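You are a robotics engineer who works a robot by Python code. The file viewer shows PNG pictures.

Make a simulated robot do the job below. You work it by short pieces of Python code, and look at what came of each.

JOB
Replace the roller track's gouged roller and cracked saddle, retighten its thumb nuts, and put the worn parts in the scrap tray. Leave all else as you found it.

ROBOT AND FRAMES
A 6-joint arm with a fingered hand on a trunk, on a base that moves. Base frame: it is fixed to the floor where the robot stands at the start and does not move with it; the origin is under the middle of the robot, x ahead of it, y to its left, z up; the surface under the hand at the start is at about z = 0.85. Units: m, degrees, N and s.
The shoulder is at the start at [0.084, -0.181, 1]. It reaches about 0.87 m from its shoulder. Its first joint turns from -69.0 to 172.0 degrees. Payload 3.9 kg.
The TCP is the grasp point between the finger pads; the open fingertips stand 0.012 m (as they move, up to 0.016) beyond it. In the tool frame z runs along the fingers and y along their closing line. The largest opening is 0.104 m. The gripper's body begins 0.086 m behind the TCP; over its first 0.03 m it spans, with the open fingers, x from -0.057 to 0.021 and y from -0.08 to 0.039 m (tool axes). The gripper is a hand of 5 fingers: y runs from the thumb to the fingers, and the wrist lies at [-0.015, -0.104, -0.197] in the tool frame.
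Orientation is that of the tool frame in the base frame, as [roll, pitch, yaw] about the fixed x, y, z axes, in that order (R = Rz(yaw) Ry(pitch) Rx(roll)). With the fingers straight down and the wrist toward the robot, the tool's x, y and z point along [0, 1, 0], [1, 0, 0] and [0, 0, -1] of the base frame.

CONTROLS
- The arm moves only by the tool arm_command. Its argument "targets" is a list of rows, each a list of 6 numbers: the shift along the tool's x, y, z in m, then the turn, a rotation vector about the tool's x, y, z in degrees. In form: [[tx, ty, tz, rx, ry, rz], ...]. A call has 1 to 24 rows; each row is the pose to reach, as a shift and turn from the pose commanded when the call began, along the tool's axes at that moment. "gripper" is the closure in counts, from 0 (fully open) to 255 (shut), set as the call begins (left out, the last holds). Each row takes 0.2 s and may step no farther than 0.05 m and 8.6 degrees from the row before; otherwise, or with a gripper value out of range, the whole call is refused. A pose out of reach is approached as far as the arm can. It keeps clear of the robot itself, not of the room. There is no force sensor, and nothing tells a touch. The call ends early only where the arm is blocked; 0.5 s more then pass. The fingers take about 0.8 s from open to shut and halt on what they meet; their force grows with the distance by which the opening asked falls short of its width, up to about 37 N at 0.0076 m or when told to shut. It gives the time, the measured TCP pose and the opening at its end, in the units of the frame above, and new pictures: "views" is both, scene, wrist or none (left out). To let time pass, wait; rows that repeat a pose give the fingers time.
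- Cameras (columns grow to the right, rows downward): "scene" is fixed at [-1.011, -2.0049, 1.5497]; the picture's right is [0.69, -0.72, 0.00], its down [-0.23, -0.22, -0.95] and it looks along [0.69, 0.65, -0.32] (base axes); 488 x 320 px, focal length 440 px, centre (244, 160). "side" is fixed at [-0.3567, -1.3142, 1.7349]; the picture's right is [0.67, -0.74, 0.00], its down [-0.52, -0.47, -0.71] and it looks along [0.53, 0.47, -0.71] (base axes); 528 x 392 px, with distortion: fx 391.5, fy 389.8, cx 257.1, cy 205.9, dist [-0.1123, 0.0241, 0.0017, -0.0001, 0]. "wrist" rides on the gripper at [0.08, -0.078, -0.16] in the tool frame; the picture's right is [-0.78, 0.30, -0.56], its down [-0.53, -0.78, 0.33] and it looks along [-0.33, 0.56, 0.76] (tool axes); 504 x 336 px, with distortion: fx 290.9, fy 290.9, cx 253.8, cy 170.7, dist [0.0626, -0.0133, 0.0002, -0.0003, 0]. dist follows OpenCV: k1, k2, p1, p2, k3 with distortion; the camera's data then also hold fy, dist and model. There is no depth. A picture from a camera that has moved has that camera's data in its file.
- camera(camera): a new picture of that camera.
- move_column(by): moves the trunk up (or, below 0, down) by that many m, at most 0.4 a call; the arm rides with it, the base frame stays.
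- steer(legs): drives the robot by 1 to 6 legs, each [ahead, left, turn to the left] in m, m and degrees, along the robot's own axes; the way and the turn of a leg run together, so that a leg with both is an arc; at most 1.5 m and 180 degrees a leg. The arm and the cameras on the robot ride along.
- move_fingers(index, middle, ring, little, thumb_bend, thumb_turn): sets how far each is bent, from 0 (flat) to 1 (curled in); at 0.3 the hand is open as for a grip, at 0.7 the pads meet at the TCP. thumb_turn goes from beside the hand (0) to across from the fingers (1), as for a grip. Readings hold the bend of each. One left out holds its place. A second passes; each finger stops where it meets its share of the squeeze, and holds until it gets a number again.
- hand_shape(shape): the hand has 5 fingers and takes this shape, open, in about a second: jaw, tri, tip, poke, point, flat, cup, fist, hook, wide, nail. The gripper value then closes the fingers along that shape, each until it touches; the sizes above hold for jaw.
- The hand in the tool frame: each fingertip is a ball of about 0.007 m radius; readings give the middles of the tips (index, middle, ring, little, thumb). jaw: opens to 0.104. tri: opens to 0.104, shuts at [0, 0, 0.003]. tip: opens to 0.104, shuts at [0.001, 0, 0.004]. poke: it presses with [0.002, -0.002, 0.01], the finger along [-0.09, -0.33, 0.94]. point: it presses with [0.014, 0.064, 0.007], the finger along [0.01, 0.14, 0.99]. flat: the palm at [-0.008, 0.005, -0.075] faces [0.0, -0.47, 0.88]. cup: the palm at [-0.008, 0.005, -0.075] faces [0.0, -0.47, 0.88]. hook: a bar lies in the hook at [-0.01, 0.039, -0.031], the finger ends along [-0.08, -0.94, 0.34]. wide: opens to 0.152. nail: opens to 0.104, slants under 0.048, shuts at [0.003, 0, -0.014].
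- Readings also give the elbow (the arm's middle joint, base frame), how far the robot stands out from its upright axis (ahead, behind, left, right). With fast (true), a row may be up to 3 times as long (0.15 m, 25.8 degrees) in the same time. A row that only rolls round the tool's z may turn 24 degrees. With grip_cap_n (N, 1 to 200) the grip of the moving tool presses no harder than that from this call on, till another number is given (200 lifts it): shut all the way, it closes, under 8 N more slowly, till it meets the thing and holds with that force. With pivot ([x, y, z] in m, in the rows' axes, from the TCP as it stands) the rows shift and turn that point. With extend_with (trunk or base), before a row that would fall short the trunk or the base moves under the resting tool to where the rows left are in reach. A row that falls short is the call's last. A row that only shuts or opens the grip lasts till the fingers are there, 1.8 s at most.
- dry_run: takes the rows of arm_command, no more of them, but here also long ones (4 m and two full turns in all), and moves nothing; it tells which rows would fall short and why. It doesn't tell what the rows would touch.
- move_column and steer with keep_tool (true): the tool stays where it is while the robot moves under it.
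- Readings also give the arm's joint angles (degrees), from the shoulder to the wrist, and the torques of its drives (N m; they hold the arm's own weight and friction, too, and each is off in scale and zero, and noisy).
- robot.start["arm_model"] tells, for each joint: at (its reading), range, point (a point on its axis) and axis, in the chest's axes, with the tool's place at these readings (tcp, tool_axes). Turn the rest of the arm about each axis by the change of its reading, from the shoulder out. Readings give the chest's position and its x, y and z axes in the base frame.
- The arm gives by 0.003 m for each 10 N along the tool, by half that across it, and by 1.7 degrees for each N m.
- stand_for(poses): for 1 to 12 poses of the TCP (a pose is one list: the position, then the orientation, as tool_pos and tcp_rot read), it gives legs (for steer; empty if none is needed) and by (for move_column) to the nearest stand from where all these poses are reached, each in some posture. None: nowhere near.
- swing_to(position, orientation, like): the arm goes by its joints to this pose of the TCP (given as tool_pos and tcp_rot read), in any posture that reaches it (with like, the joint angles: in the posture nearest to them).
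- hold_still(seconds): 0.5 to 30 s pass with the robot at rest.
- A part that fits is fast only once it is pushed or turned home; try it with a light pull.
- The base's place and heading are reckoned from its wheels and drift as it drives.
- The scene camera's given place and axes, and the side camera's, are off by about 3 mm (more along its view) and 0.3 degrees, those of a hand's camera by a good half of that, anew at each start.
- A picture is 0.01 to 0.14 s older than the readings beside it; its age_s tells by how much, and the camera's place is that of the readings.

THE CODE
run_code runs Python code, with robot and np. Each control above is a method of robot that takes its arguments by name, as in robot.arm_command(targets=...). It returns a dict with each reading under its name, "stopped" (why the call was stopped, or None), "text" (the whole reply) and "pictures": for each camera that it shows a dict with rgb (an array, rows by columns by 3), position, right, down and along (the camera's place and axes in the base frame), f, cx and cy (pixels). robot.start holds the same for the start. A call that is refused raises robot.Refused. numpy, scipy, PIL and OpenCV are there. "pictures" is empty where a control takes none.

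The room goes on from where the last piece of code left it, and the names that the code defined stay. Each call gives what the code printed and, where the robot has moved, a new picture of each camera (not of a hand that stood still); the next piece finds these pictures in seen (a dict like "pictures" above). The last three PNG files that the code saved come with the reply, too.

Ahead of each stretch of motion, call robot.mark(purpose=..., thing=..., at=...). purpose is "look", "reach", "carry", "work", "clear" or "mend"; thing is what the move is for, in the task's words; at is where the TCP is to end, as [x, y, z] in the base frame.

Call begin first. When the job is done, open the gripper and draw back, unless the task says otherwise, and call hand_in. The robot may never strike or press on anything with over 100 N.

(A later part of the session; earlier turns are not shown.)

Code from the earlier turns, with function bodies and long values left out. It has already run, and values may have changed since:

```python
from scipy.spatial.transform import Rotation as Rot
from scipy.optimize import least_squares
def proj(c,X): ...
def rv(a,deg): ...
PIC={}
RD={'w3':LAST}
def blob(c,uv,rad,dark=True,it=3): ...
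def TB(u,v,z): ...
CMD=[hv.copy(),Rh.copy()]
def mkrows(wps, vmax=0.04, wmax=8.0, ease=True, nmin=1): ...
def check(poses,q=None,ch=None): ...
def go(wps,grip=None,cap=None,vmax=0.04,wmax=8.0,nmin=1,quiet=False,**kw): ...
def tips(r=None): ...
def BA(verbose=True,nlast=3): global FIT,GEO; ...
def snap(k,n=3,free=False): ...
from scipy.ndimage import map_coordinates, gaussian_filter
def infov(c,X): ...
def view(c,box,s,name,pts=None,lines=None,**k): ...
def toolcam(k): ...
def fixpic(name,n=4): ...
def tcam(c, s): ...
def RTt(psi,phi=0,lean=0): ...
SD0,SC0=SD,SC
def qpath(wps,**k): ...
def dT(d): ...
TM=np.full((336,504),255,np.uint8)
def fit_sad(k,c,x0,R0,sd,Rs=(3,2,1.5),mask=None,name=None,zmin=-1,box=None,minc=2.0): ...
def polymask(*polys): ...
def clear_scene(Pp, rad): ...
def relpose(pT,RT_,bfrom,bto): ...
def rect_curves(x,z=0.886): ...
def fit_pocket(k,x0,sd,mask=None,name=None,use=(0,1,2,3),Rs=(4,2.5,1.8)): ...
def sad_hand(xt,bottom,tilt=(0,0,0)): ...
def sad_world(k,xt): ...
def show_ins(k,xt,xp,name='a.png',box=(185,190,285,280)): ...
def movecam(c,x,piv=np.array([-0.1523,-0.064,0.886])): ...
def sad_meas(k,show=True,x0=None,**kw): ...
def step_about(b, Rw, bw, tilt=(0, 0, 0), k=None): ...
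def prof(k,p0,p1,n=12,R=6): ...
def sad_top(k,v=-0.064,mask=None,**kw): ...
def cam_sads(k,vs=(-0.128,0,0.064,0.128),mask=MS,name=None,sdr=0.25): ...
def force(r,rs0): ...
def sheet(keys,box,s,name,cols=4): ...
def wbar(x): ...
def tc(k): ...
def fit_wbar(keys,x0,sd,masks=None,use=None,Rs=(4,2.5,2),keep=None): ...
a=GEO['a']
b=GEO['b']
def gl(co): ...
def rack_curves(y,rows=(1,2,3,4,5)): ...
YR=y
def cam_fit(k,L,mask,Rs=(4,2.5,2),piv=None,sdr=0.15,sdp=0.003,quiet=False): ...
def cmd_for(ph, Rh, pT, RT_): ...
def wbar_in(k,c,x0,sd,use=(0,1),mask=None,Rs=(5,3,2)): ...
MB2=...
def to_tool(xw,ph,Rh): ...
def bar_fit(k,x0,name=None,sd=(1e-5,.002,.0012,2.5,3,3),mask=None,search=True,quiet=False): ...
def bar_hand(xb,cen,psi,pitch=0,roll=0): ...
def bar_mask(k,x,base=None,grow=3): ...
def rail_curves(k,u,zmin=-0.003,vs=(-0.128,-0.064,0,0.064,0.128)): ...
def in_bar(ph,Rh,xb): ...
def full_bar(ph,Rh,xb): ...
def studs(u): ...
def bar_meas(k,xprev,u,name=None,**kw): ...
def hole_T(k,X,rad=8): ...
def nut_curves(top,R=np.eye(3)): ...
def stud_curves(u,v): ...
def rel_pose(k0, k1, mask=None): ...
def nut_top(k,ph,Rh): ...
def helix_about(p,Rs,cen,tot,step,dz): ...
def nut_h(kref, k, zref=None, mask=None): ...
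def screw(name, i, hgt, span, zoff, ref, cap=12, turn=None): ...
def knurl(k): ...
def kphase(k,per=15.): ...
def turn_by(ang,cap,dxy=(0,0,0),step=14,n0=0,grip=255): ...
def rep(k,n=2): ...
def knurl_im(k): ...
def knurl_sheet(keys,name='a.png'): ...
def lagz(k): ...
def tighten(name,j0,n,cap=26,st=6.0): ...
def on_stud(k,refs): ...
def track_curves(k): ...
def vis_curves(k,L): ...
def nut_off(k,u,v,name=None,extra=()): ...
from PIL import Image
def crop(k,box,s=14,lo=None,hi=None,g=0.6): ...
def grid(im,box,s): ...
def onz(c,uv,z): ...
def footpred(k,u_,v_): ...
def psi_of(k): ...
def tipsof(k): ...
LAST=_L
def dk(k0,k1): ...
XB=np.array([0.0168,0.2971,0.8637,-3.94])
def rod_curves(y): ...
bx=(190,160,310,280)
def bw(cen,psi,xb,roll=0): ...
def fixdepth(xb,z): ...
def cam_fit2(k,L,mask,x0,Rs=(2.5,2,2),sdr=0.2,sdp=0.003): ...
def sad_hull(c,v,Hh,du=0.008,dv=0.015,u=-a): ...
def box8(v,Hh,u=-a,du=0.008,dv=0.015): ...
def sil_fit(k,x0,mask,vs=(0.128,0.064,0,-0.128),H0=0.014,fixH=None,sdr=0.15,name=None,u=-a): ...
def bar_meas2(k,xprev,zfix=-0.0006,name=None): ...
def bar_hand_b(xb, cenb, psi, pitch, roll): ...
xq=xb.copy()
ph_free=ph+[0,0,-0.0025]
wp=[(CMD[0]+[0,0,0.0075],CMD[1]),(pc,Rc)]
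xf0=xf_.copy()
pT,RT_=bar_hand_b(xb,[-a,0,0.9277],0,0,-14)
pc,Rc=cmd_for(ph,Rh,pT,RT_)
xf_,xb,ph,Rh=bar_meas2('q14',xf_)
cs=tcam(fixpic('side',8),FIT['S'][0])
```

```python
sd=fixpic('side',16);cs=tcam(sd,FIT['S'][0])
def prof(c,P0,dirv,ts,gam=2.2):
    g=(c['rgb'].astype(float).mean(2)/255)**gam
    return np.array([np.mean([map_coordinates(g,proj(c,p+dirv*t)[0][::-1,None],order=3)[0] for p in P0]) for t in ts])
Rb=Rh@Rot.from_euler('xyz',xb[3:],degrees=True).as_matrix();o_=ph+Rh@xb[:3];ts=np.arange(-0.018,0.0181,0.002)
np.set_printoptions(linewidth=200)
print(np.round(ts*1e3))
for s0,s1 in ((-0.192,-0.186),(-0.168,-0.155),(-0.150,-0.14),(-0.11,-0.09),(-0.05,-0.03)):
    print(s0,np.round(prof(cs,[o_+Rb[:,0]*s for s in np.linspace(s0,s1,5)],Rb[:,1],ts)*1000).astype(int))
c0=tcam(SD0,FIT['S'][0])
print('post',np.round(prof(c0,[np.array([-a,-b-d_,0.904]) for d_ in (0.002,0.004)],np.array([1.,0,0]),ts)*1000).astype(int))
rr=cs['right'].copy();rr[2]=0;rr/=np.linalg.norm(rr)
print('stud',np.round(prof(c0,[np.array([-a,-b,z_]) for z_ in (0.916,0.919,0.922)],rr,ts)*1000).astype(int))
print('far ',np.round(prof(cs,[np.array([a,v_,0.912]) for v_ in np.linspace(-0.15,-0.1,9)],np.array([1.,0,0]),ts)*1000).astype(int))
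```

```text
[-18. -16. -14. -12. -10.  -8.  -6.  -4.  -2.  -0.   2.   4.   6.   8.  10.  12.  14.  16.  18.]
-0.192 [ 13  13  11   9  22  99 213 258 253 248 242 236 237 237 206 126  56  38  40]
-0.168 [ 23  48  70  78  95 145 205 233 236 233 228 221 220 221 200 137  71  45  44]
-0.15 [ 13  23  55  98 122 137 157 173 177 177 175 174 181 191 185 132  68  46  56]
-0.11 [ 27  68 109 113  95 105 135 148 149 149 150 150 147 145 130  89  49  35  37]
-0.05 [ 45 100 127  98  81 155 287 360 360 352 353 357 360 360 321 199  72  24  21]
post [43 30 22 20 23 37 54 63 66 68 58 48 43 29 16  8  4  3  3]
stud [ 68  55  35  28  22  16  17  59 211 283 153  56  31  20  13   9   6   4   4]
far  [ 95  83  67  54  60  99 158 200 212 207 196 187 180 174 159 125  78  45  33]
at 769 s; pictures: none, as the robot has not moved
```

```python
robot.mark(purpose='carry',thing='near keeper bar',at=[float(x) for x in TB(-a,0,0.930)])
Rn=rv([0,0,1],0.26)@CMD[1];p1=CMD[0]+dT([-0.0011,0.0003,-0.0003])
r=go([(p1,Rn),(p1+[0,0,-0.0038],Rn)],vmax=0.0015,wmax=0.3)
snap('q15',4)
xf_,xb,ph,Rh=bar_meas2('q15',xf_);print(np.round(tips()*1e3,1).tolist(),force(LAST,[RD['q13'],RD['q14']])[0])
cs=tcam(fixpic('side',8),FIT['S'][0]);view(cs,(160,195,200,230),24,'x2.png',lines=full_bar(ph,Rh,xb)+studs(-a),ticks=5)
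```

```text
t 770.0 stop None dp mm [0.1 0.8 1.6] dr [ 0.4 -0.3  0.2] w 0.0192 at [-0.154  -0.0004  0.9331]
q15 bar [2.4  1.38 1.69 3.8  4.46 1.33] sd [0.01 0.3  0.64 0.35 0.37 0.18] [38 46 45] med 0.1
q15 [-0.79 -2.02 -0.58 -0.06 -0.02  0.14 17.3  -0.72] sd [0.14 0.06 0.13 0.06 0.15 0.04 0.01 0.05] 124 med 0.16
hand [-154.5   -2.7  932.8] holes [[7.0, -0.4, 3.0], [-7.4, -0.0, -3.1]] lateral if on the stud tops [ 8.5 -8.9]
[[7.6, 15.2, 4.3], [-9.4, 14.7, 3.1], [1.3, -15.0, 1.8]] [-0.3 -0.8  4.6]
at 770 s; pictures: scene, wrist, side, x2.png
```

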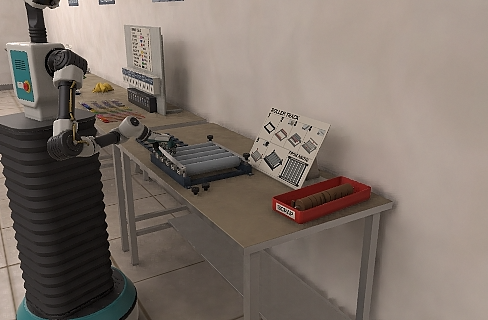

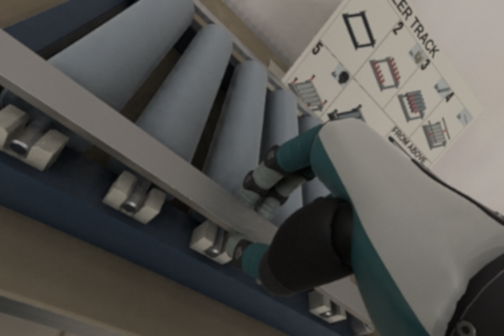

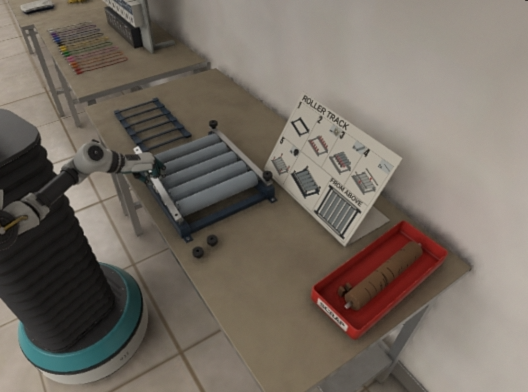

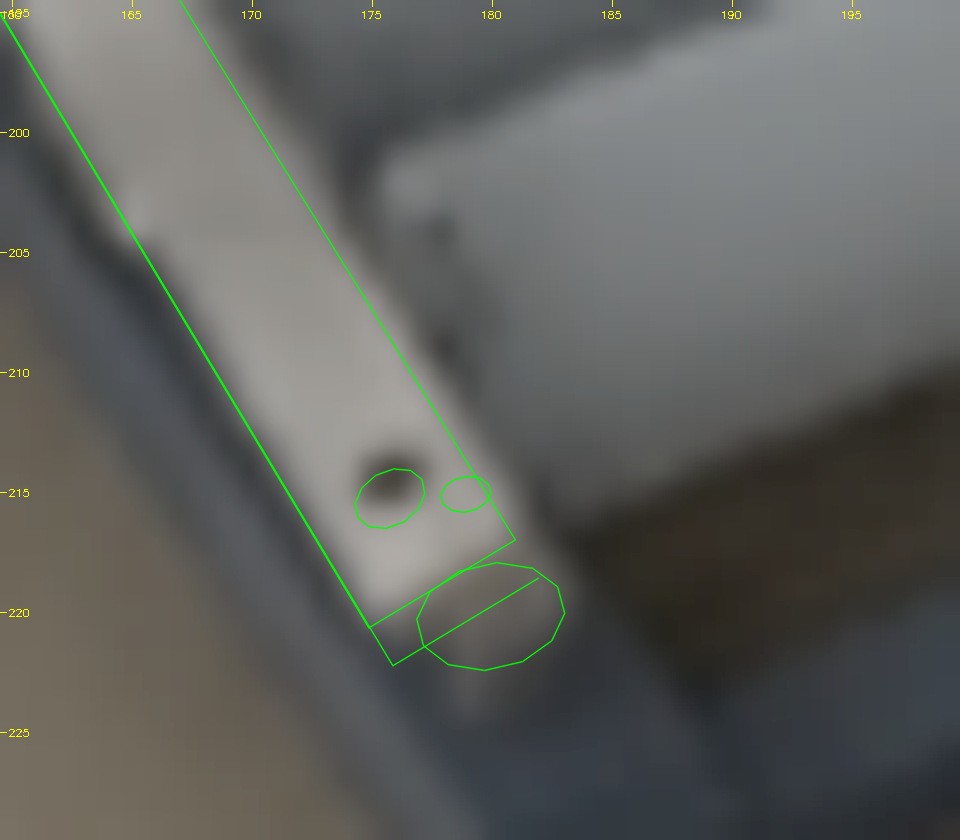

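```python
Xh=wbar(XB)[2].mean(0);Xf=wbar(XB)[3].mean(0);print(Xh,Xf)
cand=[]
for k in PIC:
    if k in RD and 300<RD[k]['clock']<752:
        try:
            c=tc(k)
            if infov(c,Xh[None])[0]:
                p=proj(c,Xh)[0]
                if 6<p[0]<498 and 6<p[1]<330 and TM[int(p[1]),int(p[0])]>0: cand.append(k);print(k,RD[k]['clock'],np.round(p),round(np.linalg.norm(Xh-c['position']),3),'far',np.round(proj(c,Xf)[0]) if infov(c,Xf[None])[0] else None)
        except Exception as e: pass
view(tcam(SD0,FIT['S'][0]),(100,85,240,165),10,'x1.png',lines=wbar(XB)+rack_curves(YR,(0,1,2,3,4,5)),ticks=10)
```

```text
[-0.1608  0.3093  0.8637] [0.1944 0.2849 0.8637]
s3 497.0 [303.   9.] 0.506 far [440. 154.]
fb_r3 302.7 [52. 33.] 0.239 far [357. 319.]
nb_l6 321.3 [345. 319.] 0.545 far None
g21 433.6 [125. 127.] 0.329 far [357. 274.]
g22 433.6 [125. 127.] 0.329 far [357. 274.]
r50 470.2 [181.  10.] 0.618 far [320. 133.]
r54 481.3 [171.  17.] 0.557 far [324. 149.]
r56 485.8 [170.  12.] 0.537 far [329. 149.]
s0 492.9 [295.  17.] 0.515 far [431. 156.]
s22 540.0 [283.  10.] 0.511 far [410. 151.]
r60 542.7 [181.   9.] 0.617 far [321. 132.]
r63 548.9 [172.  10.] 0.54 far [330. 147.]
r70 564.4 [178.  17.] 0.625 far [316. 136.]
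b4 575.8 [7. 6.] 0.246 far [387. 286.]
at 770 s; pictures: x1.png
```

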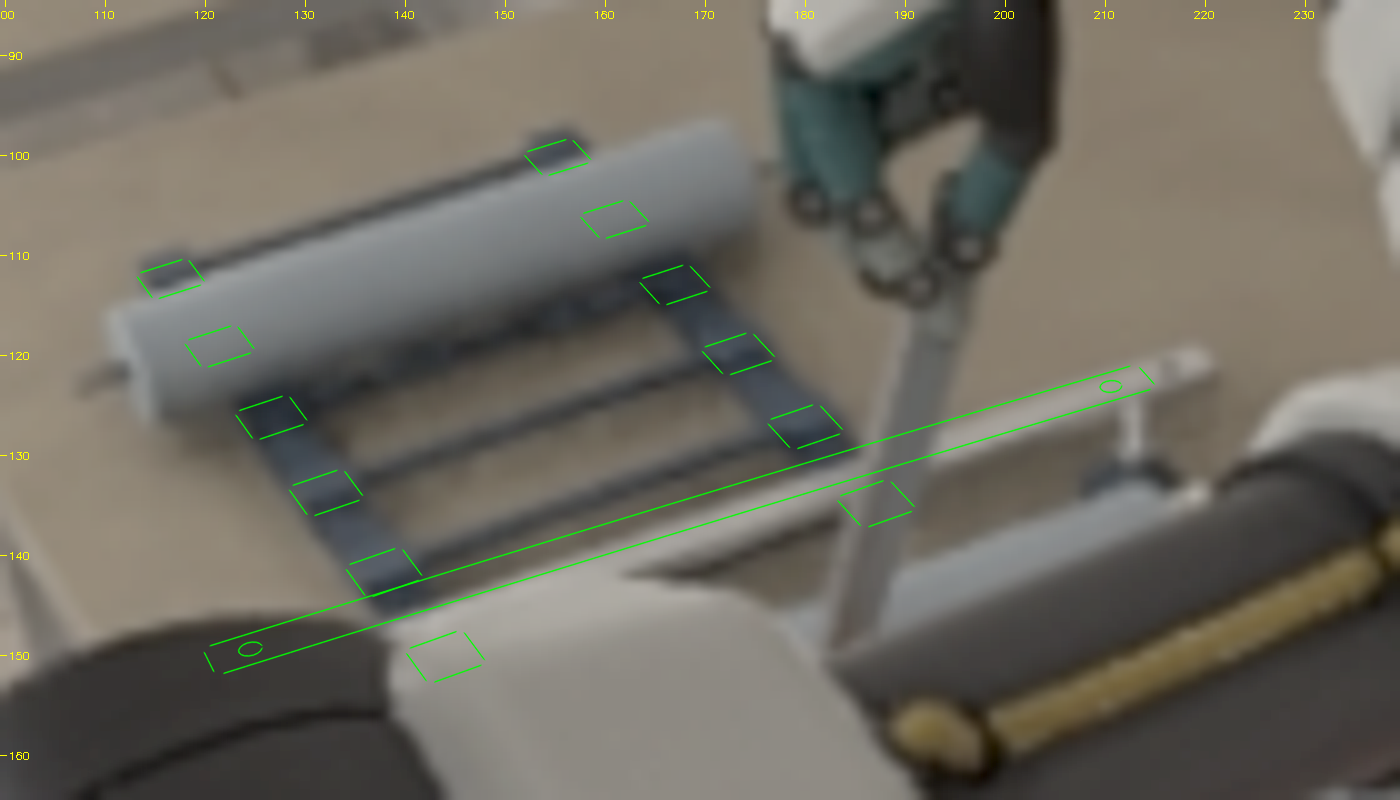

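```python
for k,nm in (('g22','x1.png'),('b4','x2.png'),('s3','x3.png')):
    L=rack_curves(YR,(0,1,2,3,4,5));L=vis_curves(k,L) if k!='b4' else rack_curves(YR,(1,2,3,4,5))
    c1_,_,_=cam_fit(k,L,TM,Rs=(4,2.5,2),sdr=0.1,sdp=0.003)
    for X in (Xh,Xf):
        p=proj(c1_,X)[0]
        if 3<p[0]<500 and 3<p[1]<333:
            uv=blob(PIC[k],p,5 if k!='s3' else 3);P_=least_squares(lambda x:proj(c1_,[x[0],x[1],0.8637])[0]-uv,X[:2]).x;print(k,np.round(uv,1),np.round((P_-X[:2])*1e3,2))
    bx_={'g22':(90,20,300,200),'b4':(0,0,200,140),'s3':(280,0,470,170)}[k]
    view(c1_,bx_,7,nm,lines=rack_curves(YR,(0,1,2,3,4,5))+wbar(XB),ticks=10)
```

```text
cam [ 1.26 -1.23 -2.31] [-0.02 -0.01 -0.01] sd [0.68 1.3  1.66] [0.1 0.1 0.1] 30
g22 [121. 132.] [  0.93 -10.32]
g22 [348.9 271.1] [-16.95  -4.65]
cam [-1.97 -0.28 -0.13] [ 0.04 -0.02  0.02] sd [0.24 0.45 0.49] [0.08 0.09 0.07] 118
b4 [12.   8.7] [ 0.41 -0.05]
b4 [380.2 291.9] [-12.17  -9.6 ]
cam [0. 0. 0.] [0. 0. 0.] sd [3. 3. 3.] [0.1 0.1 0.1] 0
s3 [302.4   7.6] [-1.51  1.74]
s3 [444.8 151. ] [16.74 19.73]
at 770 s; pictures: x1.png, x2.png, x3.png
```

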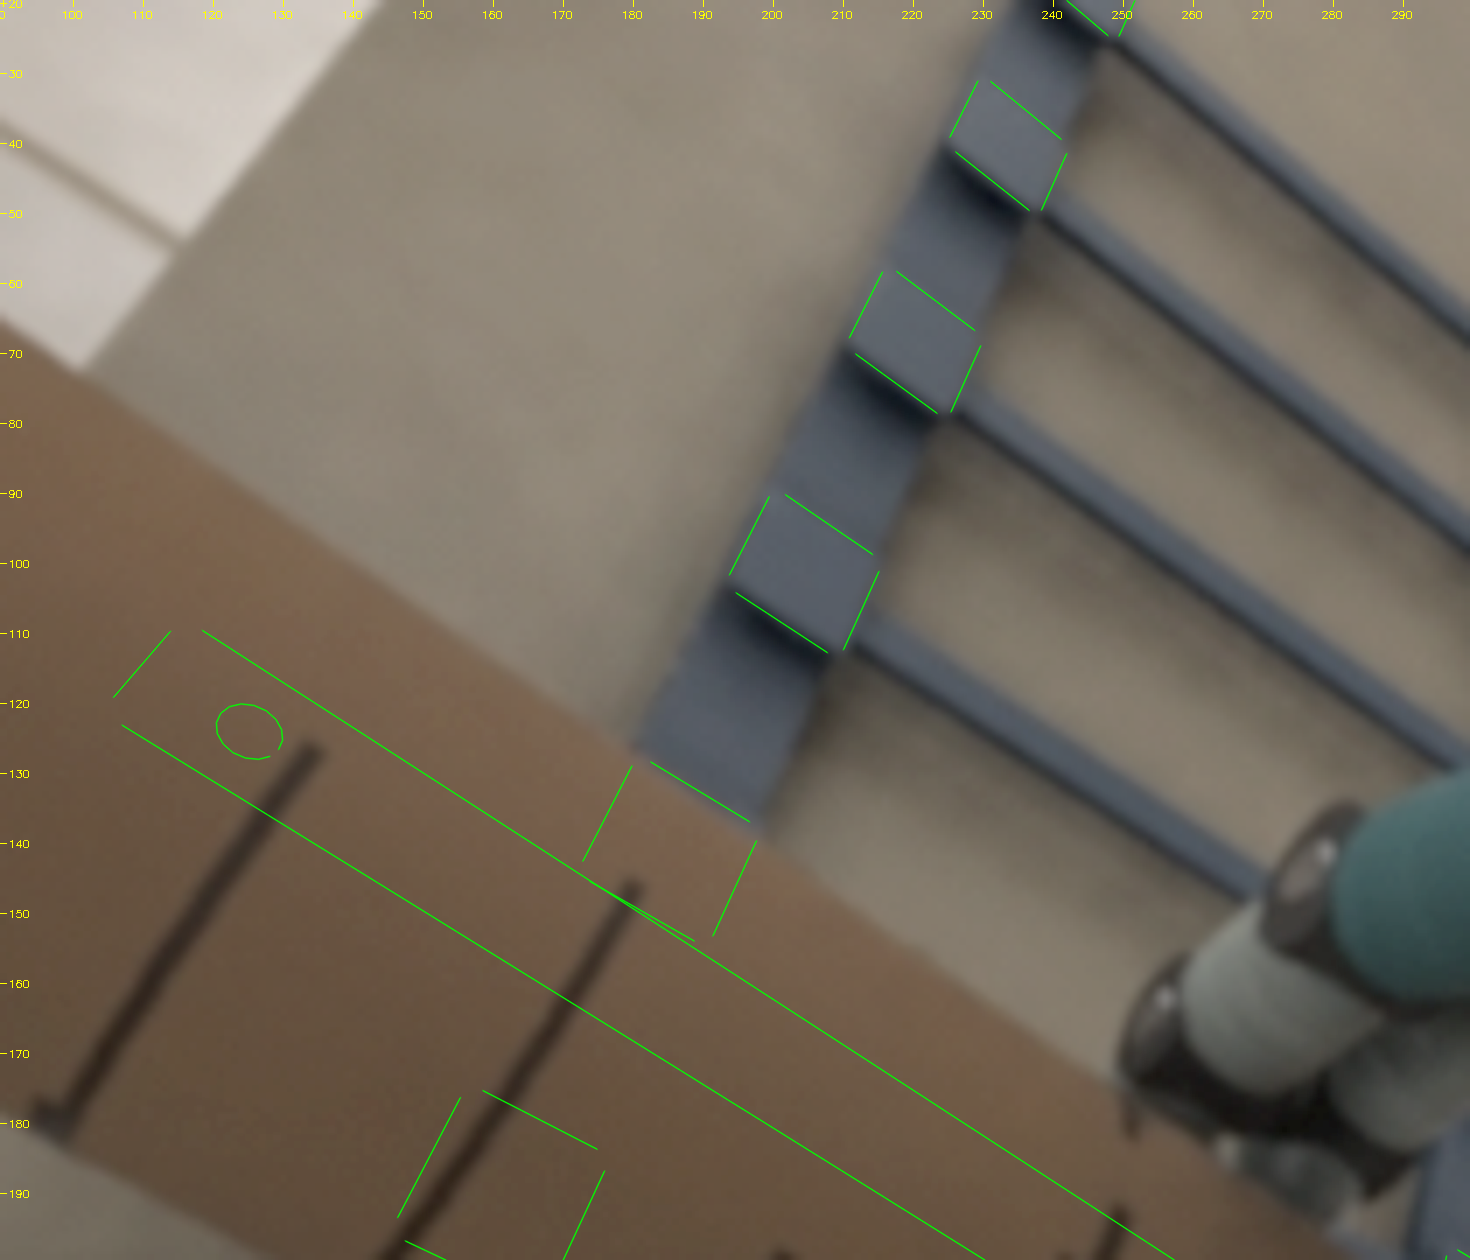

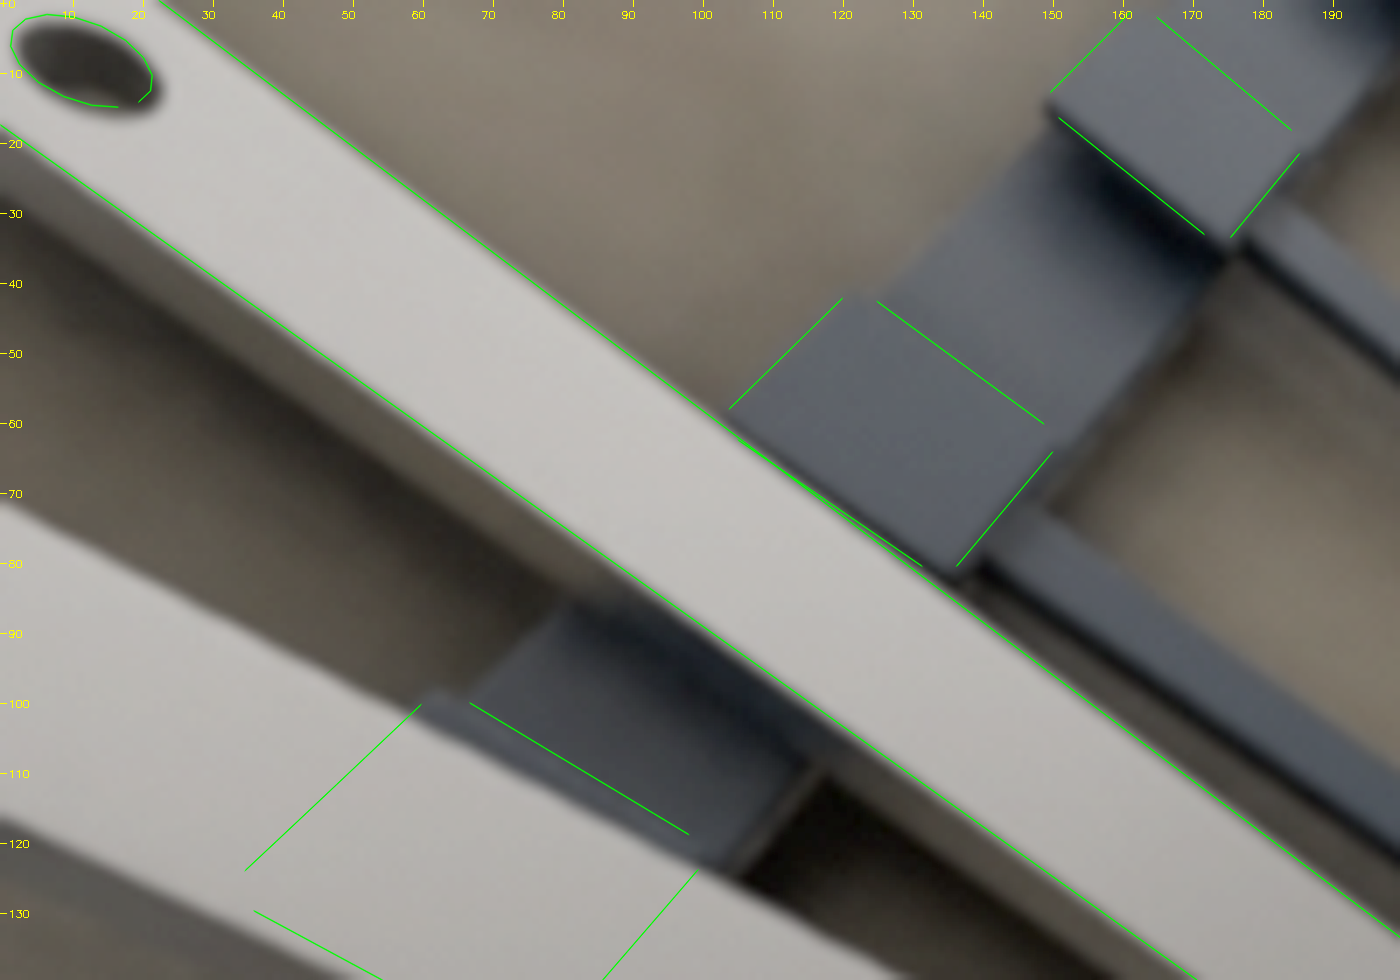

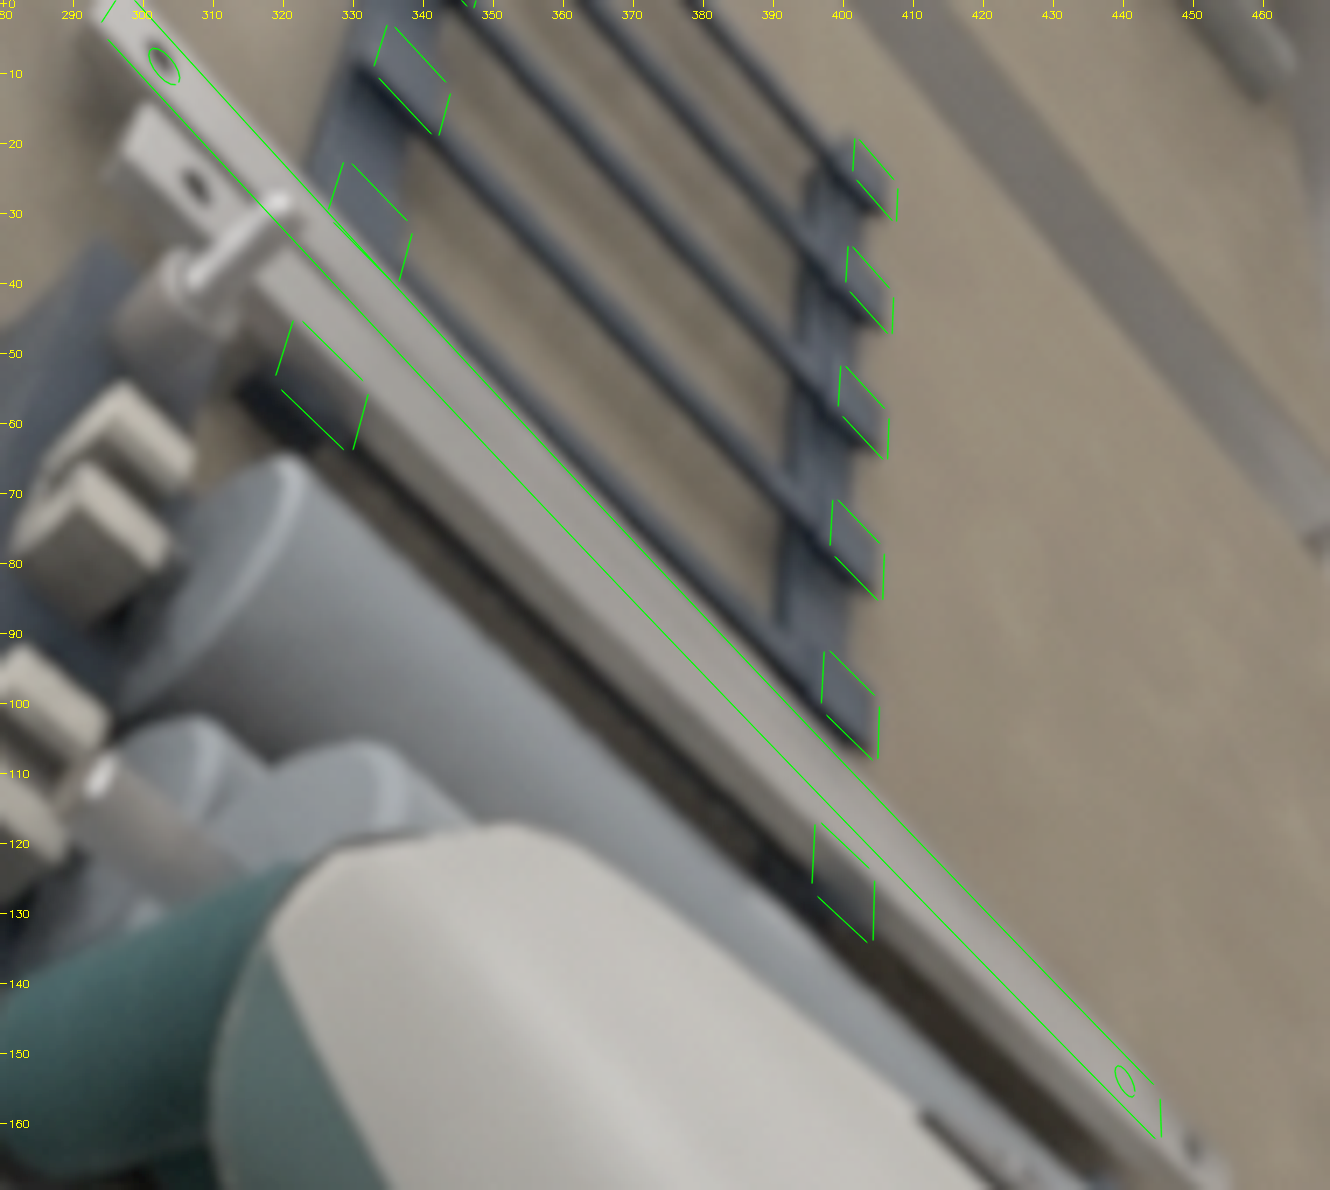

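```python
robot.mark(purpose='mend',thing='near keeper bar',at=[float(x) for x in TB(-a,0,0.930)])
xf_[0]=0.0006;xf_,xb,ph,Rh=bar_meas2('q15',xf_)
xq=xb.copy();xq[4]=4.5
pT,RT_=bar_hand_b(xq,[-a,0,0.9285],0,0,-14)
pc,Rc=cmd_for(ph+[0,0,-0.0022],Rh,pT,RT_);print(np.round((pc-CMD[0])*1e3,1),np.round(Rot.from_matrix(Rc@CMD[1].T).as_rotvec(degrees=True),2))
r=go([(np.r_[CMD[0][:2],pc[2]+0.0005],CMD[1]),(pc,Rc)],vmax=0.003,wmax=1.0)
snap('q16',4)
xf_,xb,ph,Rh=bar_meas2('q16',xf_);print(np.round(tips()*1e3,1).tolist(),force(LAST,[RD['q13'],RD['q14']])[0])
cs=tcam(fixpic('side',8),FIT['S'][0]);view(cs,(160,195,200,230),24,'x2.png',lines=full_bar(ph,Rh,xb)+studs(-a),ticks=5)
Image.fromarray(np.hstack([grid(crop(k,bx,5,g=0.8),bx,5) for k in ['q11','q14','q16']])).save('x1.png')
```

```text
q15 bar [0.6  1.18 1.47 3.83 4.2  1.46] sd [0.01 0.31 0.64 0.35 0.36 0.17] [38 45 43] med 0.09
q15 [-0.79 -2.02 -0.58 -0.06 -0.02  0.14 17.3  -0.72] sd [0.14 0.06 0.13 0.06 0.15 0.04 0.01 0.05] 124 med 0.16
hand [-154.5   -2.7  932.8] holes [[7.4, -2.2, 2.4], [-8.2, -1.9, -2.4]] lateral if on the stud tops [ 8.6 -9.4]
[0.9 1.9 5.2] [-0.92 -0.13  2.5 ]
t 771.4 stop None dp mm [ 0.   0.1 -0.3] dr [ 0.6 -0.1 -0.1] w 0.018 at [-0.1534  0.001   0.9364]
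q16 bar [0.6  0.69 2.1  2.58 3.57 0.05] sd [0.01 0.33 0.73 0.38 0.43 0.2 ] [34 43 47] med 0.12
q16 [-1.06 -1.65 -0.07 -0.07 -0.02 -0.21 17.3  -0.55] sd [0.14 0.07 0.11 0.05 0.15 0.04 0.01 0.05] 114 med 0.17
hand [-154.4   -1.4  936.4] holes [[-2.3, -0.9, 0.5], [0.5, -0.9, 6.4]] lateral if on the stud tops [-2.1  3.6]
[[7.6, 15.2, 4.3], [-9.4, 14.7, 3.1], [0.2, -15.5, 3.0]] [ 1.9 -1.1 -0.8]
at 771 s; pictures: scene, wrist, side, x2.png, x1.png
```

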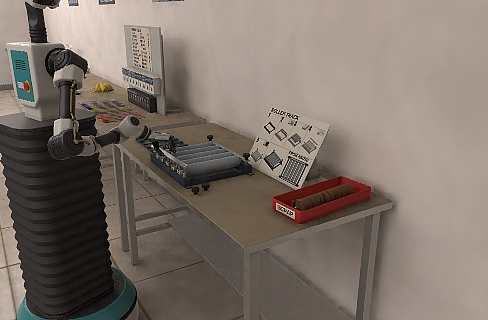

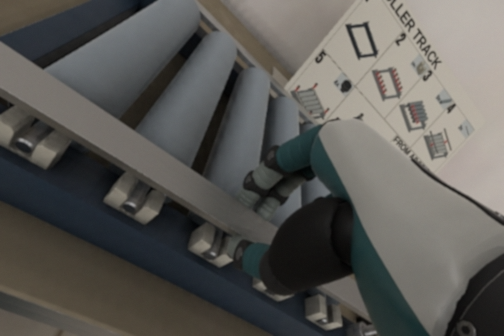

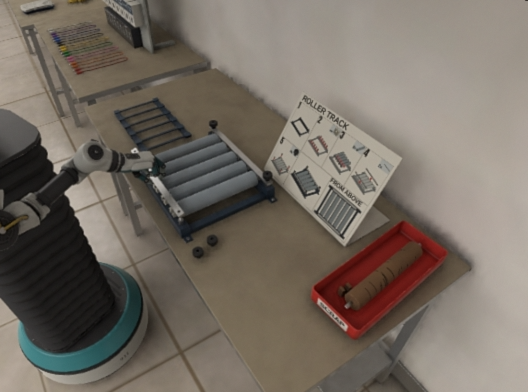

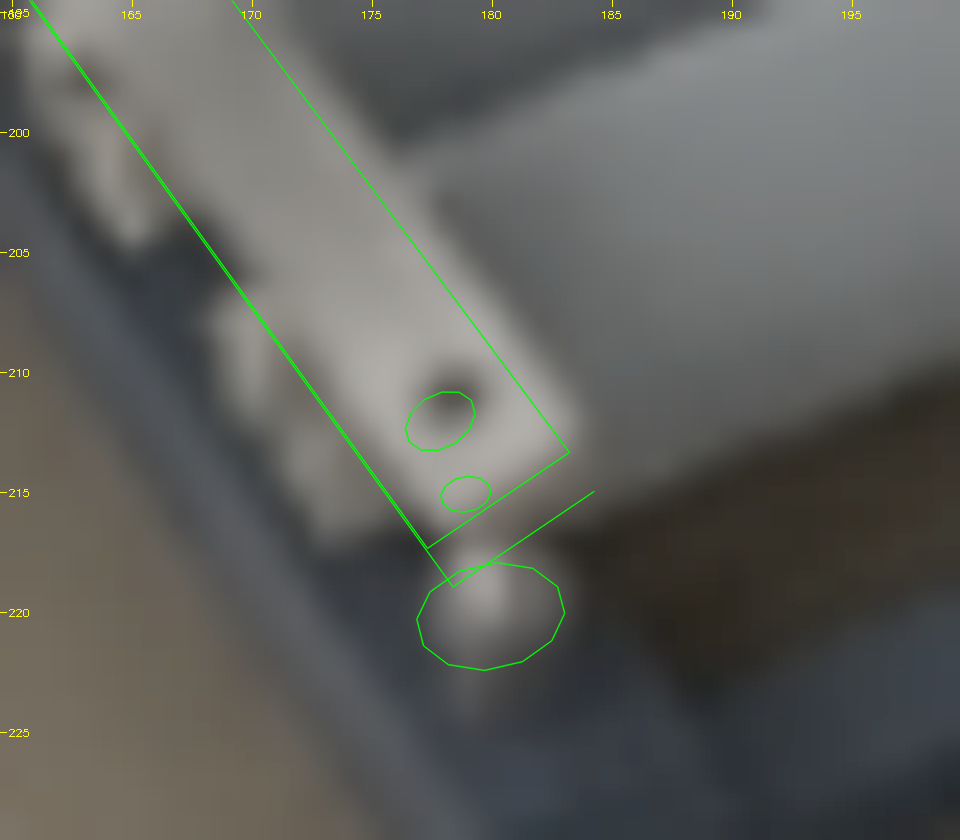

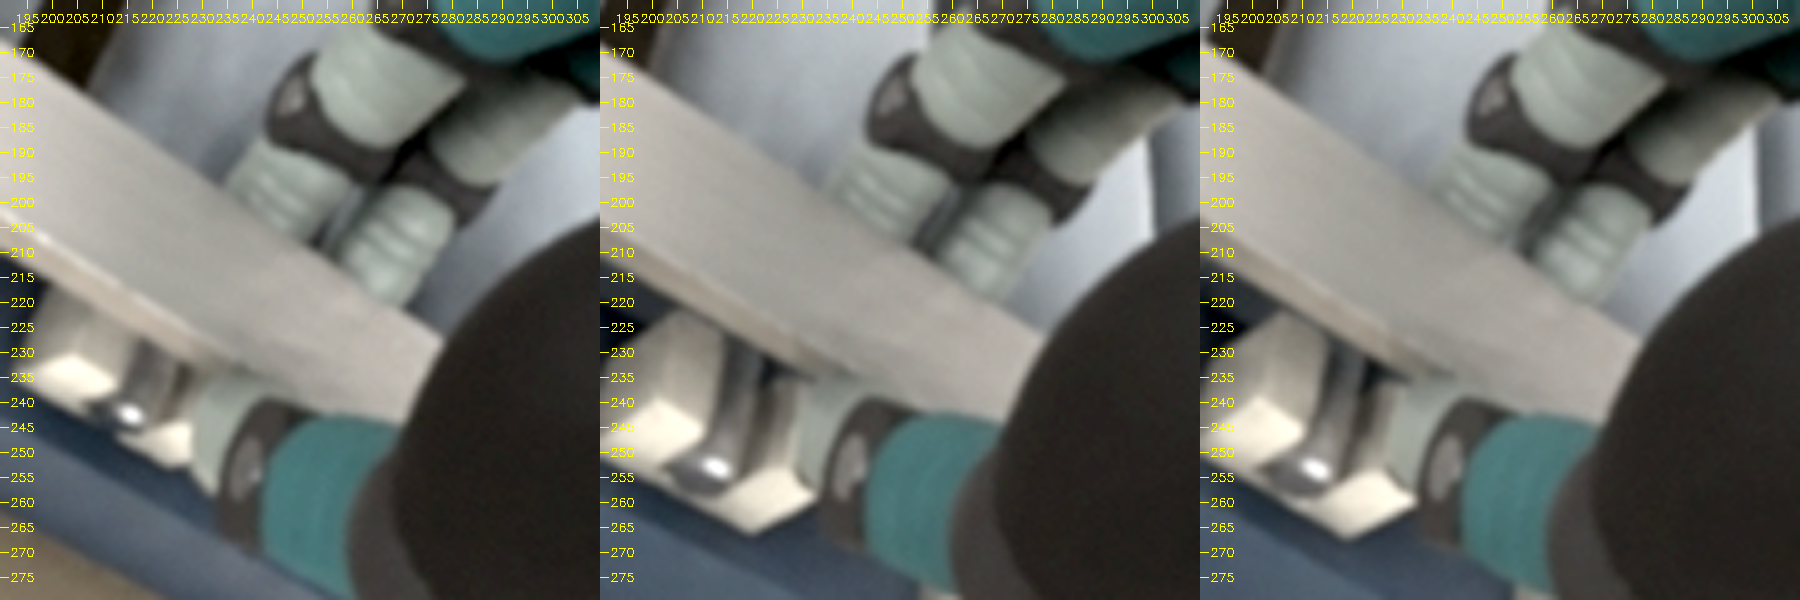

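```python
def bar_sil(k,x0,W=0.010,TH=0.008,roll=None,name=None,quiet=False,smin=-0.17,mask=None):
    c=toolcam(k);g=(PIC[k]['rgb'].astype(float)/255)**2.2;x=np.array(x0,float);mask=MB2 if mask is None else mask
    if roll is not None: x[3]=roll
    def pts(x,s,j):
        R=Rot.from_euler('xyz',x[3:6],degrees=True).as_matrix();s=np.atleast_1d(s)
        return np.c_[s,np.where(j==0,W,-W)+0*s,np.where(j==0,0,TH)+0*s]@R.T+x[:3]
    for it in range(3):
        ms=[]
        for j in (0,1):
            for s in np.arange(smin,0.15,0.0015):
                P2=proj(c,pts(x,np.array([s,s+0.002]),j));p=P2[0];t=P2[1]-P2[0];t/=np.linalg.norm(t);n=np.array([-t[1],t[0]])
                if not(6<p[0]<498 and 6<p[1]<330) or mask[int(p[1]),int(p[0])]==0: continue
                ts=np.arange(-3.5,3.51,0.25)
                pr=np.array([np.mean([map_coordinates(g[...,ch],[p[1]+ts*n[1]+e*t[1],p[0]+ts*n[0]+e*t[0]],order=1) for e in (-1,0,1)],0) for ch in range(3)]).mean(0)
                A_,B_=pr[:4].mean(),pr[-4:].mean()
                if max(A_,B_)<1.7*min(A_,B_): continue
                q=(pr-A_)/(B_-A_)
                if q.min()<-0.12 or q.max()>1.12 or abs(q[3]-q[0])>0.12 or abs(q[-1]-q[-4])>0.12: continue
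                o=ts[-1]-np.trapezoid(q,ts) if hasattr(np,'trapezoid') else ts[-1]-np.trapz(q,ts)
                ms.append((j,s,*(p+n*o),*n))
        ms=np.array(ms)
        def res(y):
            xx=x.copy();xx[[1,2,4,5]]=y;r=((proj(c,pts(xx,ms[:,1],ms[:,0]))-ms[:,2:4])*ms[:,4:6]).sum(1);res.r=r
            return np.sign(r)*np.sqrt(np.log1p((r/0.15)**2))
        f=least_squares(res,x[[1,2,4,5]],x_scale=[.001,.001,.3,.3]);x[[1,2,4,5]]=f.x
    res(f.x);s_=np.sqrt(np.diag(np.linalg.inv(f.jac.T@f.jac)))*[1e3,1e3,1,1]
    if not quiet: print(k,'sil',np.round(x*[1e3,1e3,1e3,1,1,1],2),'sd',np.round(s_,2),'n',np.bincount(ms[:,0].astype(int)),'right',int((ms[:,1]<0).sum()),'med',np.round(np.median(np.abs(res.r)),2))
    return x
XS={}
for k in ['q4','q5','q6','q7b','q8','q9','q10','q11','q12','q13','q14','q15','q16']:
    x0_=bar_fit(k,np.r_[0.0006,0.0005,0.0005,3,3.5 if k>'q6' or len(k)>2 else 0.3,0],quiet=True)
    try: XS[k]=bar_sil(k,x0_,roll=2.8)
    except Exception as e: print(k,e)
sc_=tcam(fixpic('scene',8),FIT['S'][0]);view(sc_,(135,130,205,190),16,'x1.png',lines=full_bar(ph,Rh,xb)+studs(-a),ticks=5)
```

```text
q4 sil [ 0.6   2.99  6.    2.8   0.69 -0.49] sd [0.2  0.39 0.23 0.12] n [96 48] right 7 med 0.04
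q5 sil [ 0.6   2.56  5.22  2.8   1.33 -0.57] sd [0.14 0.29 0.19 0.1 ] n [101  62] right 9 med 0.05
q6 sil [ 0.6   2.74  4.51  2.8   1.14 -0.48] sd [0.15 0.3  0.2  0.1 ] n [96 68] right 3 med 0.05
q7b sil [ 0.6   2.5   4.01  2.8   4.77 -0.96] sd [0.33 0.59 0.42 0.24] n [100  10] right 6 med 0.05
q8 sil [ 0.6   1.56  2.21  2.8   3.78 -0.78] sd [0.19 0.37 0.21 0.11] n [95 22] right 14 med 0.06
q9 sil [ 0.6   1.93  3.62  2.8   3.29 -0.25] sd [0.12 0.26 0.15 0.07] n [80 89] right 32 med 0.06
q10 sil [ 0.6   1.92  3.63  2.8   3.61 -0.13] sd [0.11 0.25 0.14 0.07] n [90 82] right 30 med 0.07
q11 sil [ 0.6   1.82  3.42  2.8   3.42 -0.13] sd [0.11 0.23 0.14 0.07] n [92 85] right 28 med 0.06
q12 sil [ 0.6   1.86  2.86  2.8   4.08 -2.12] sd [0.11 0.24 0.15 0.07] n [90 69] right 13 med 0.06
q13 sil [ 0.6   2.21  4.02  2.8   5.01 -1.87] sd [0.14 0.29 0.18 0.09] n [74 65] right 8 med 0.08
q14 sil [ 0.6   2.29  4.27  2.8   4.88 -1.84] sd [0.16 0.33 0.2  0.1 ] n [74 64] right 9 med 0.08
q15 sil [0.6  2.11 2.96 2.8  4.09 1.43] sd [0.11 0.24 0.14 0.07] n [ 78 114] right 36 med 0.08
q16 sil [ 0.6   1.73  3.75  2.8   3.84 -0.16] sd [0.14 0.29 0.17 0.08] n [75 68] right 12 med 0.09
at 771 s; pictures: x1.png
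```

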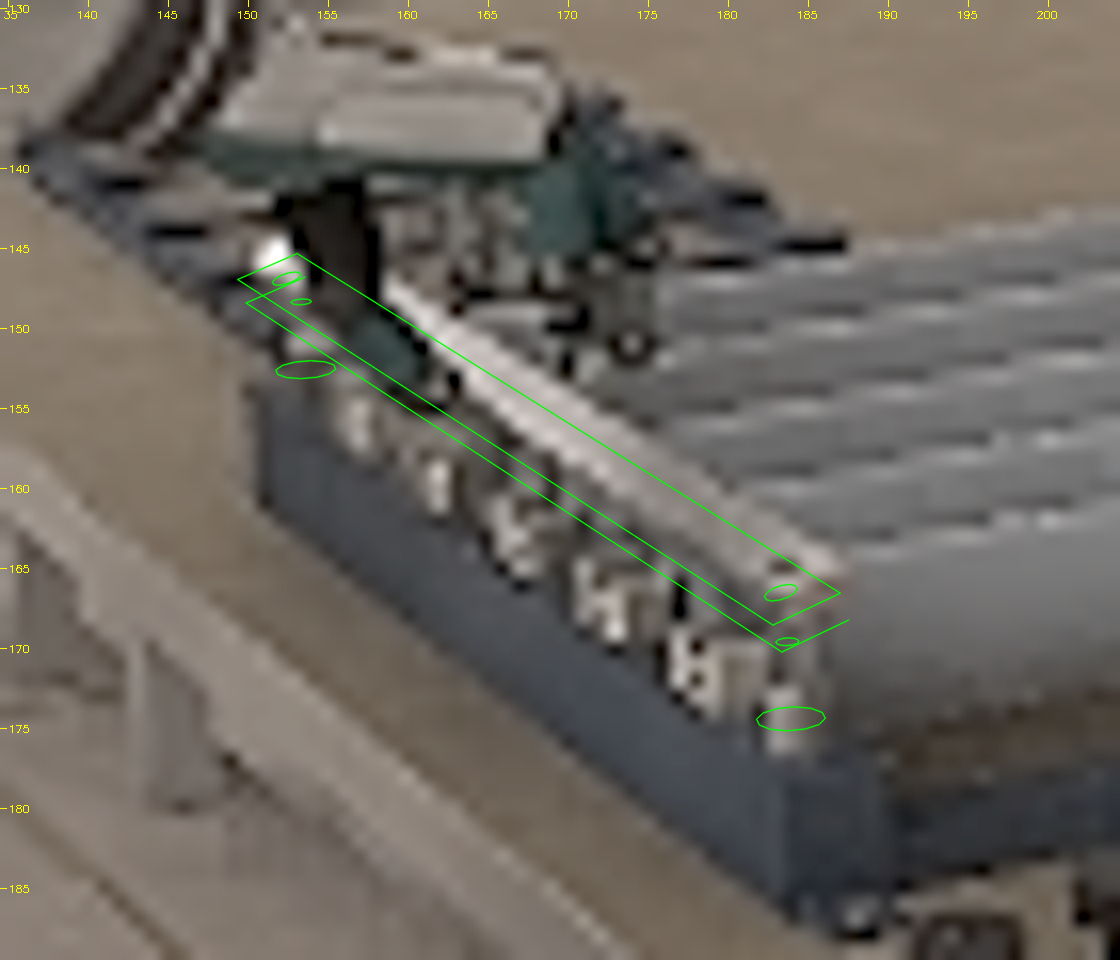

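```python
Rn=rv([0,0,1],-0.3)@CMD[1];p1=CMD[0]+dT([0.0007,0.0010,0.0])
r=go([(p1,Rn),(p1+[0,0,-0.0028],Rn)],vmax=0.0012,wmax=0.3)
snap('q17',6)
def bar_meas3(k,xprev):
    xf,xb,ph,Rh=bar_meas2(k,xprev,zfix=-0.0003);xs=bar_sil(k,xf,roll=2.8)
    H=(in_bar(ph,Rh,xb)-[[-a,0.178,0.9255],[-a,-0.178,0.9255]])*1e3
    print('u if at tip level',np.round(H[:,0]+0.84*H[:,2],1),force(LAST,[RD['q13'],RD['q14'],RD['q16']])[0])
    cs=tcam(fixpic('side',8),FIT['S'][0]);view(cs,(160,195,200,230),24,'x2.png',lines=full_bar(ph,Rh,xb)+studs(-a),ticks=5)
    return xf,xb,ph,Rh
xf_,xb,ph,Rh=bar_meas3('q17',xf_)
```

```text
t 772.9 stop None dp mm [-0.2  0.6 -0.3] dr [ 0.6 -0.2  0.3] w 0.018 at [-0.1531  0.0024  0.9336]
q17 bar [ 0.6   0.95  2.59  2.26  4.34 -0.02] sd [0.01 0.32 0.69 0.39 0.41 0.19] [37 44 43] med 0.1
q17 [-1.91 -2.08 -0.29 -0.06 -0.01  0.1  17.3  -0.6 ] sd [0.14 0.06 0.11 0.05 0.15 0.04 0.01 0.06] 113 med 0.17
hand [-154.4    0.4  933.8] holes [[-4.0, 1.0, 0.1], [2.7, 1.1, 1.1]] lateral if on the stud tops [-4.   3.2]
q17 sil [ 0.6   1.7   3.65  2.8   4.4  -0.11] sd [0.15 0.3  0.18 0.09] n [76 68] right 11 med 0.08
u if at tip level [-3.9  3.6] [-0.1 -0.1 -0.1]
at 773 s; pictures: scene, wrist, side, x2.png
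```

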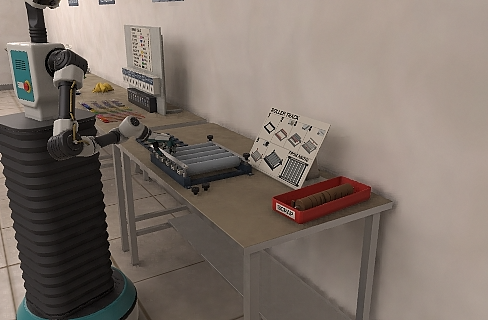

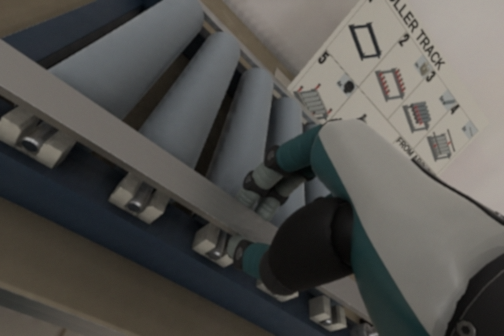

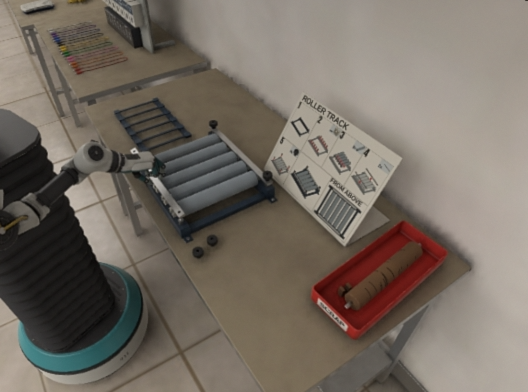

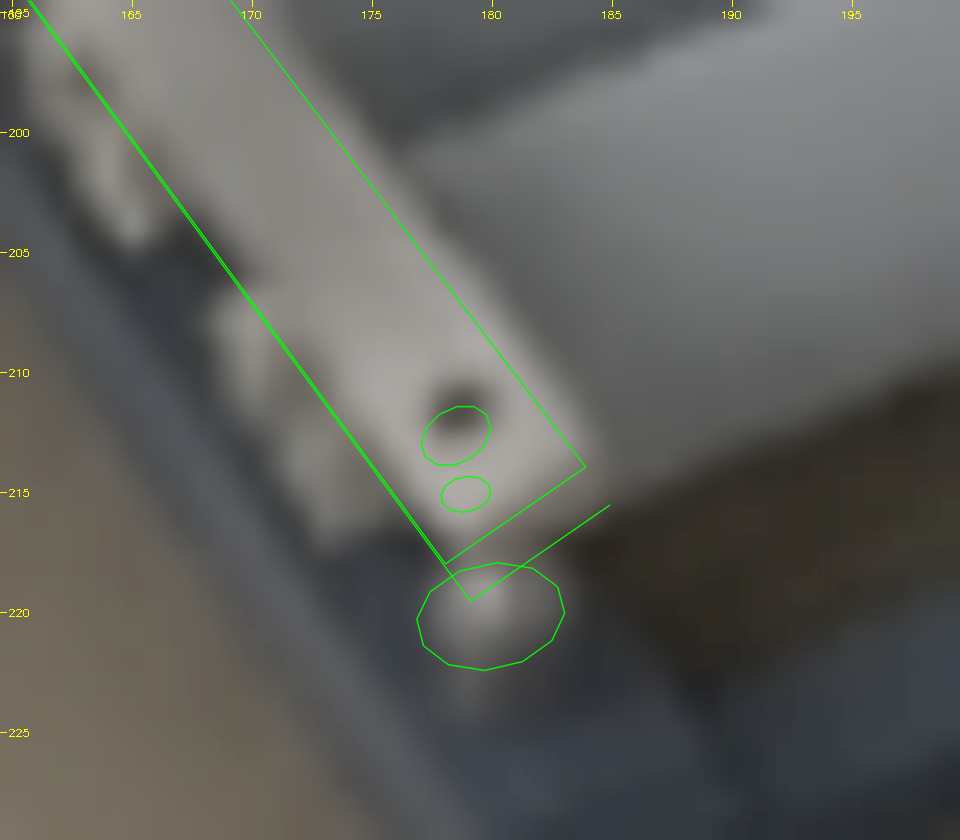

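```python
S0=robot.start['pictures']['side'];c0=tcam(S0,FIT['S'][0])
sdq=fixpic('side',24);cs=tcam(sdq,FIT['S'][0])
Rs_=RTt(0);view(c0,(165,200,195,230),30,'x1.png',lines=full_bar(np.array([-a,0,0.912]),Rs_,np.zeros(6))+studs(-a),ticks=5)
view(cs,(165,200,195,230),30,'x2.png',lines=full_bar(ph,Rh,xb)+studs(-a),ticks=5)
X0_=np.array([-a,-b,0.93]);print('J',np.round([(proj(cs,X0_+d_*1e-3)[0]-proj(cs,X0_)[0]) for d_ in np.eye(3)],3))
ts=np.arange(-0.014,0.0221,0.002);print(np.round(ts*1e3))
Rb=Rh@Rot.from_euler('xyz',xb[3:],degrees=True).as_matrix();o_=ph+Rh@xb[:3]
print('now  ',np.round(prof(cs,[o_-Rb[:,0]*0.194+Rb[:,1]*t_ for t_ in np.linspace(-0.002,0.007,6)],-Rb[:,0],ts)*1000).astype(int))
print('start',np.round(prof(c0,[np.array([-a+t_,-0.194,0.912]) for t_ in np.linspace(-0.002,0.007,6)],np.array([0,-1.,0]),ts)*1000).astype(int))
print('far  ',np.round(prof(cs,[np.array([a+t_,-0.194,0.912]) for t_ in np.linspace(-0.002,0.007,6)],np.array([0,-1.,0]),ts)*1000).astype(int))
ts=np.arange(-0.018,0.0181,0.002);print(np.round(ts*1e3))
for s0,s1 in ((-0.15,-0.14),(-0.11,-0.09),(-0.05,-0.03)):
    print(s0,'now  ',np.round(prof(cs,[o_+Rb[:,0]*s for s in np.linspace(s0,s1,5)],Rb[:,1],ts)*1000).astype(int))
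    print(s0,'start',np.round(prof(c0,[np.array([-a,s,0.912]) for s in np.linspace(s0,s1,5)],np.array([1.,0,0]),ts)*1000).astype(int))
```

```text
J [[ 0.316 -0.137]
 [-0.148 -0.209]
 [-0.049 -0.241]]
[-14. -12. -10.  -8.  -6.  -4.  -2.   0.   2.   4.   6.   8.  10.  12.  14.  16.  18.  20.  22.]
now   [176 231 260 263 247 204 142  90  62  45  28  18  14  13  11   8   6   5   4]
start [ 6 11 19 27 32 39 51 64 65 49 28 13  8  7  8  9 10 10 10]
far   [11 20 29 36 42 51 61 63 54 38 23 16 15 16 17 17 18 18 19]
[-18. -16. -14. -12. -10.  -8.  -6.  -4.  -2.  -0.   2.   4.   6.   8.  10.  12.  14.  16.  18.]
-0.15 now   [ 27  66 118 139 133 128 136 149 158 162 161 160 167 180 171 113  51  42  56]
-0.15 start [ 27  24  62 133 169 148 112  79  44  23  18  16  12   9   8   9  12  15  18]
-0.11 now   [ 43  90 115  99  81 100 136 152 150 146 143 141 136 130 118  91  59  42  41]
-0.11 start [ 22  14  14  21  55 137 225 256 250 245 242 240 241 241 209 130  53  20  20]
-0.05 now   [ 28  77 121 106  86 158 302 388 390 377 375 376 375 374 339 221  89  31  23]
-0.05 start [ 21  14  28  55  79 124 194 239 245 242 240 238 239 240 215 140  58  21  25]
at 773 s; pictures: x1.png, x2.png
```

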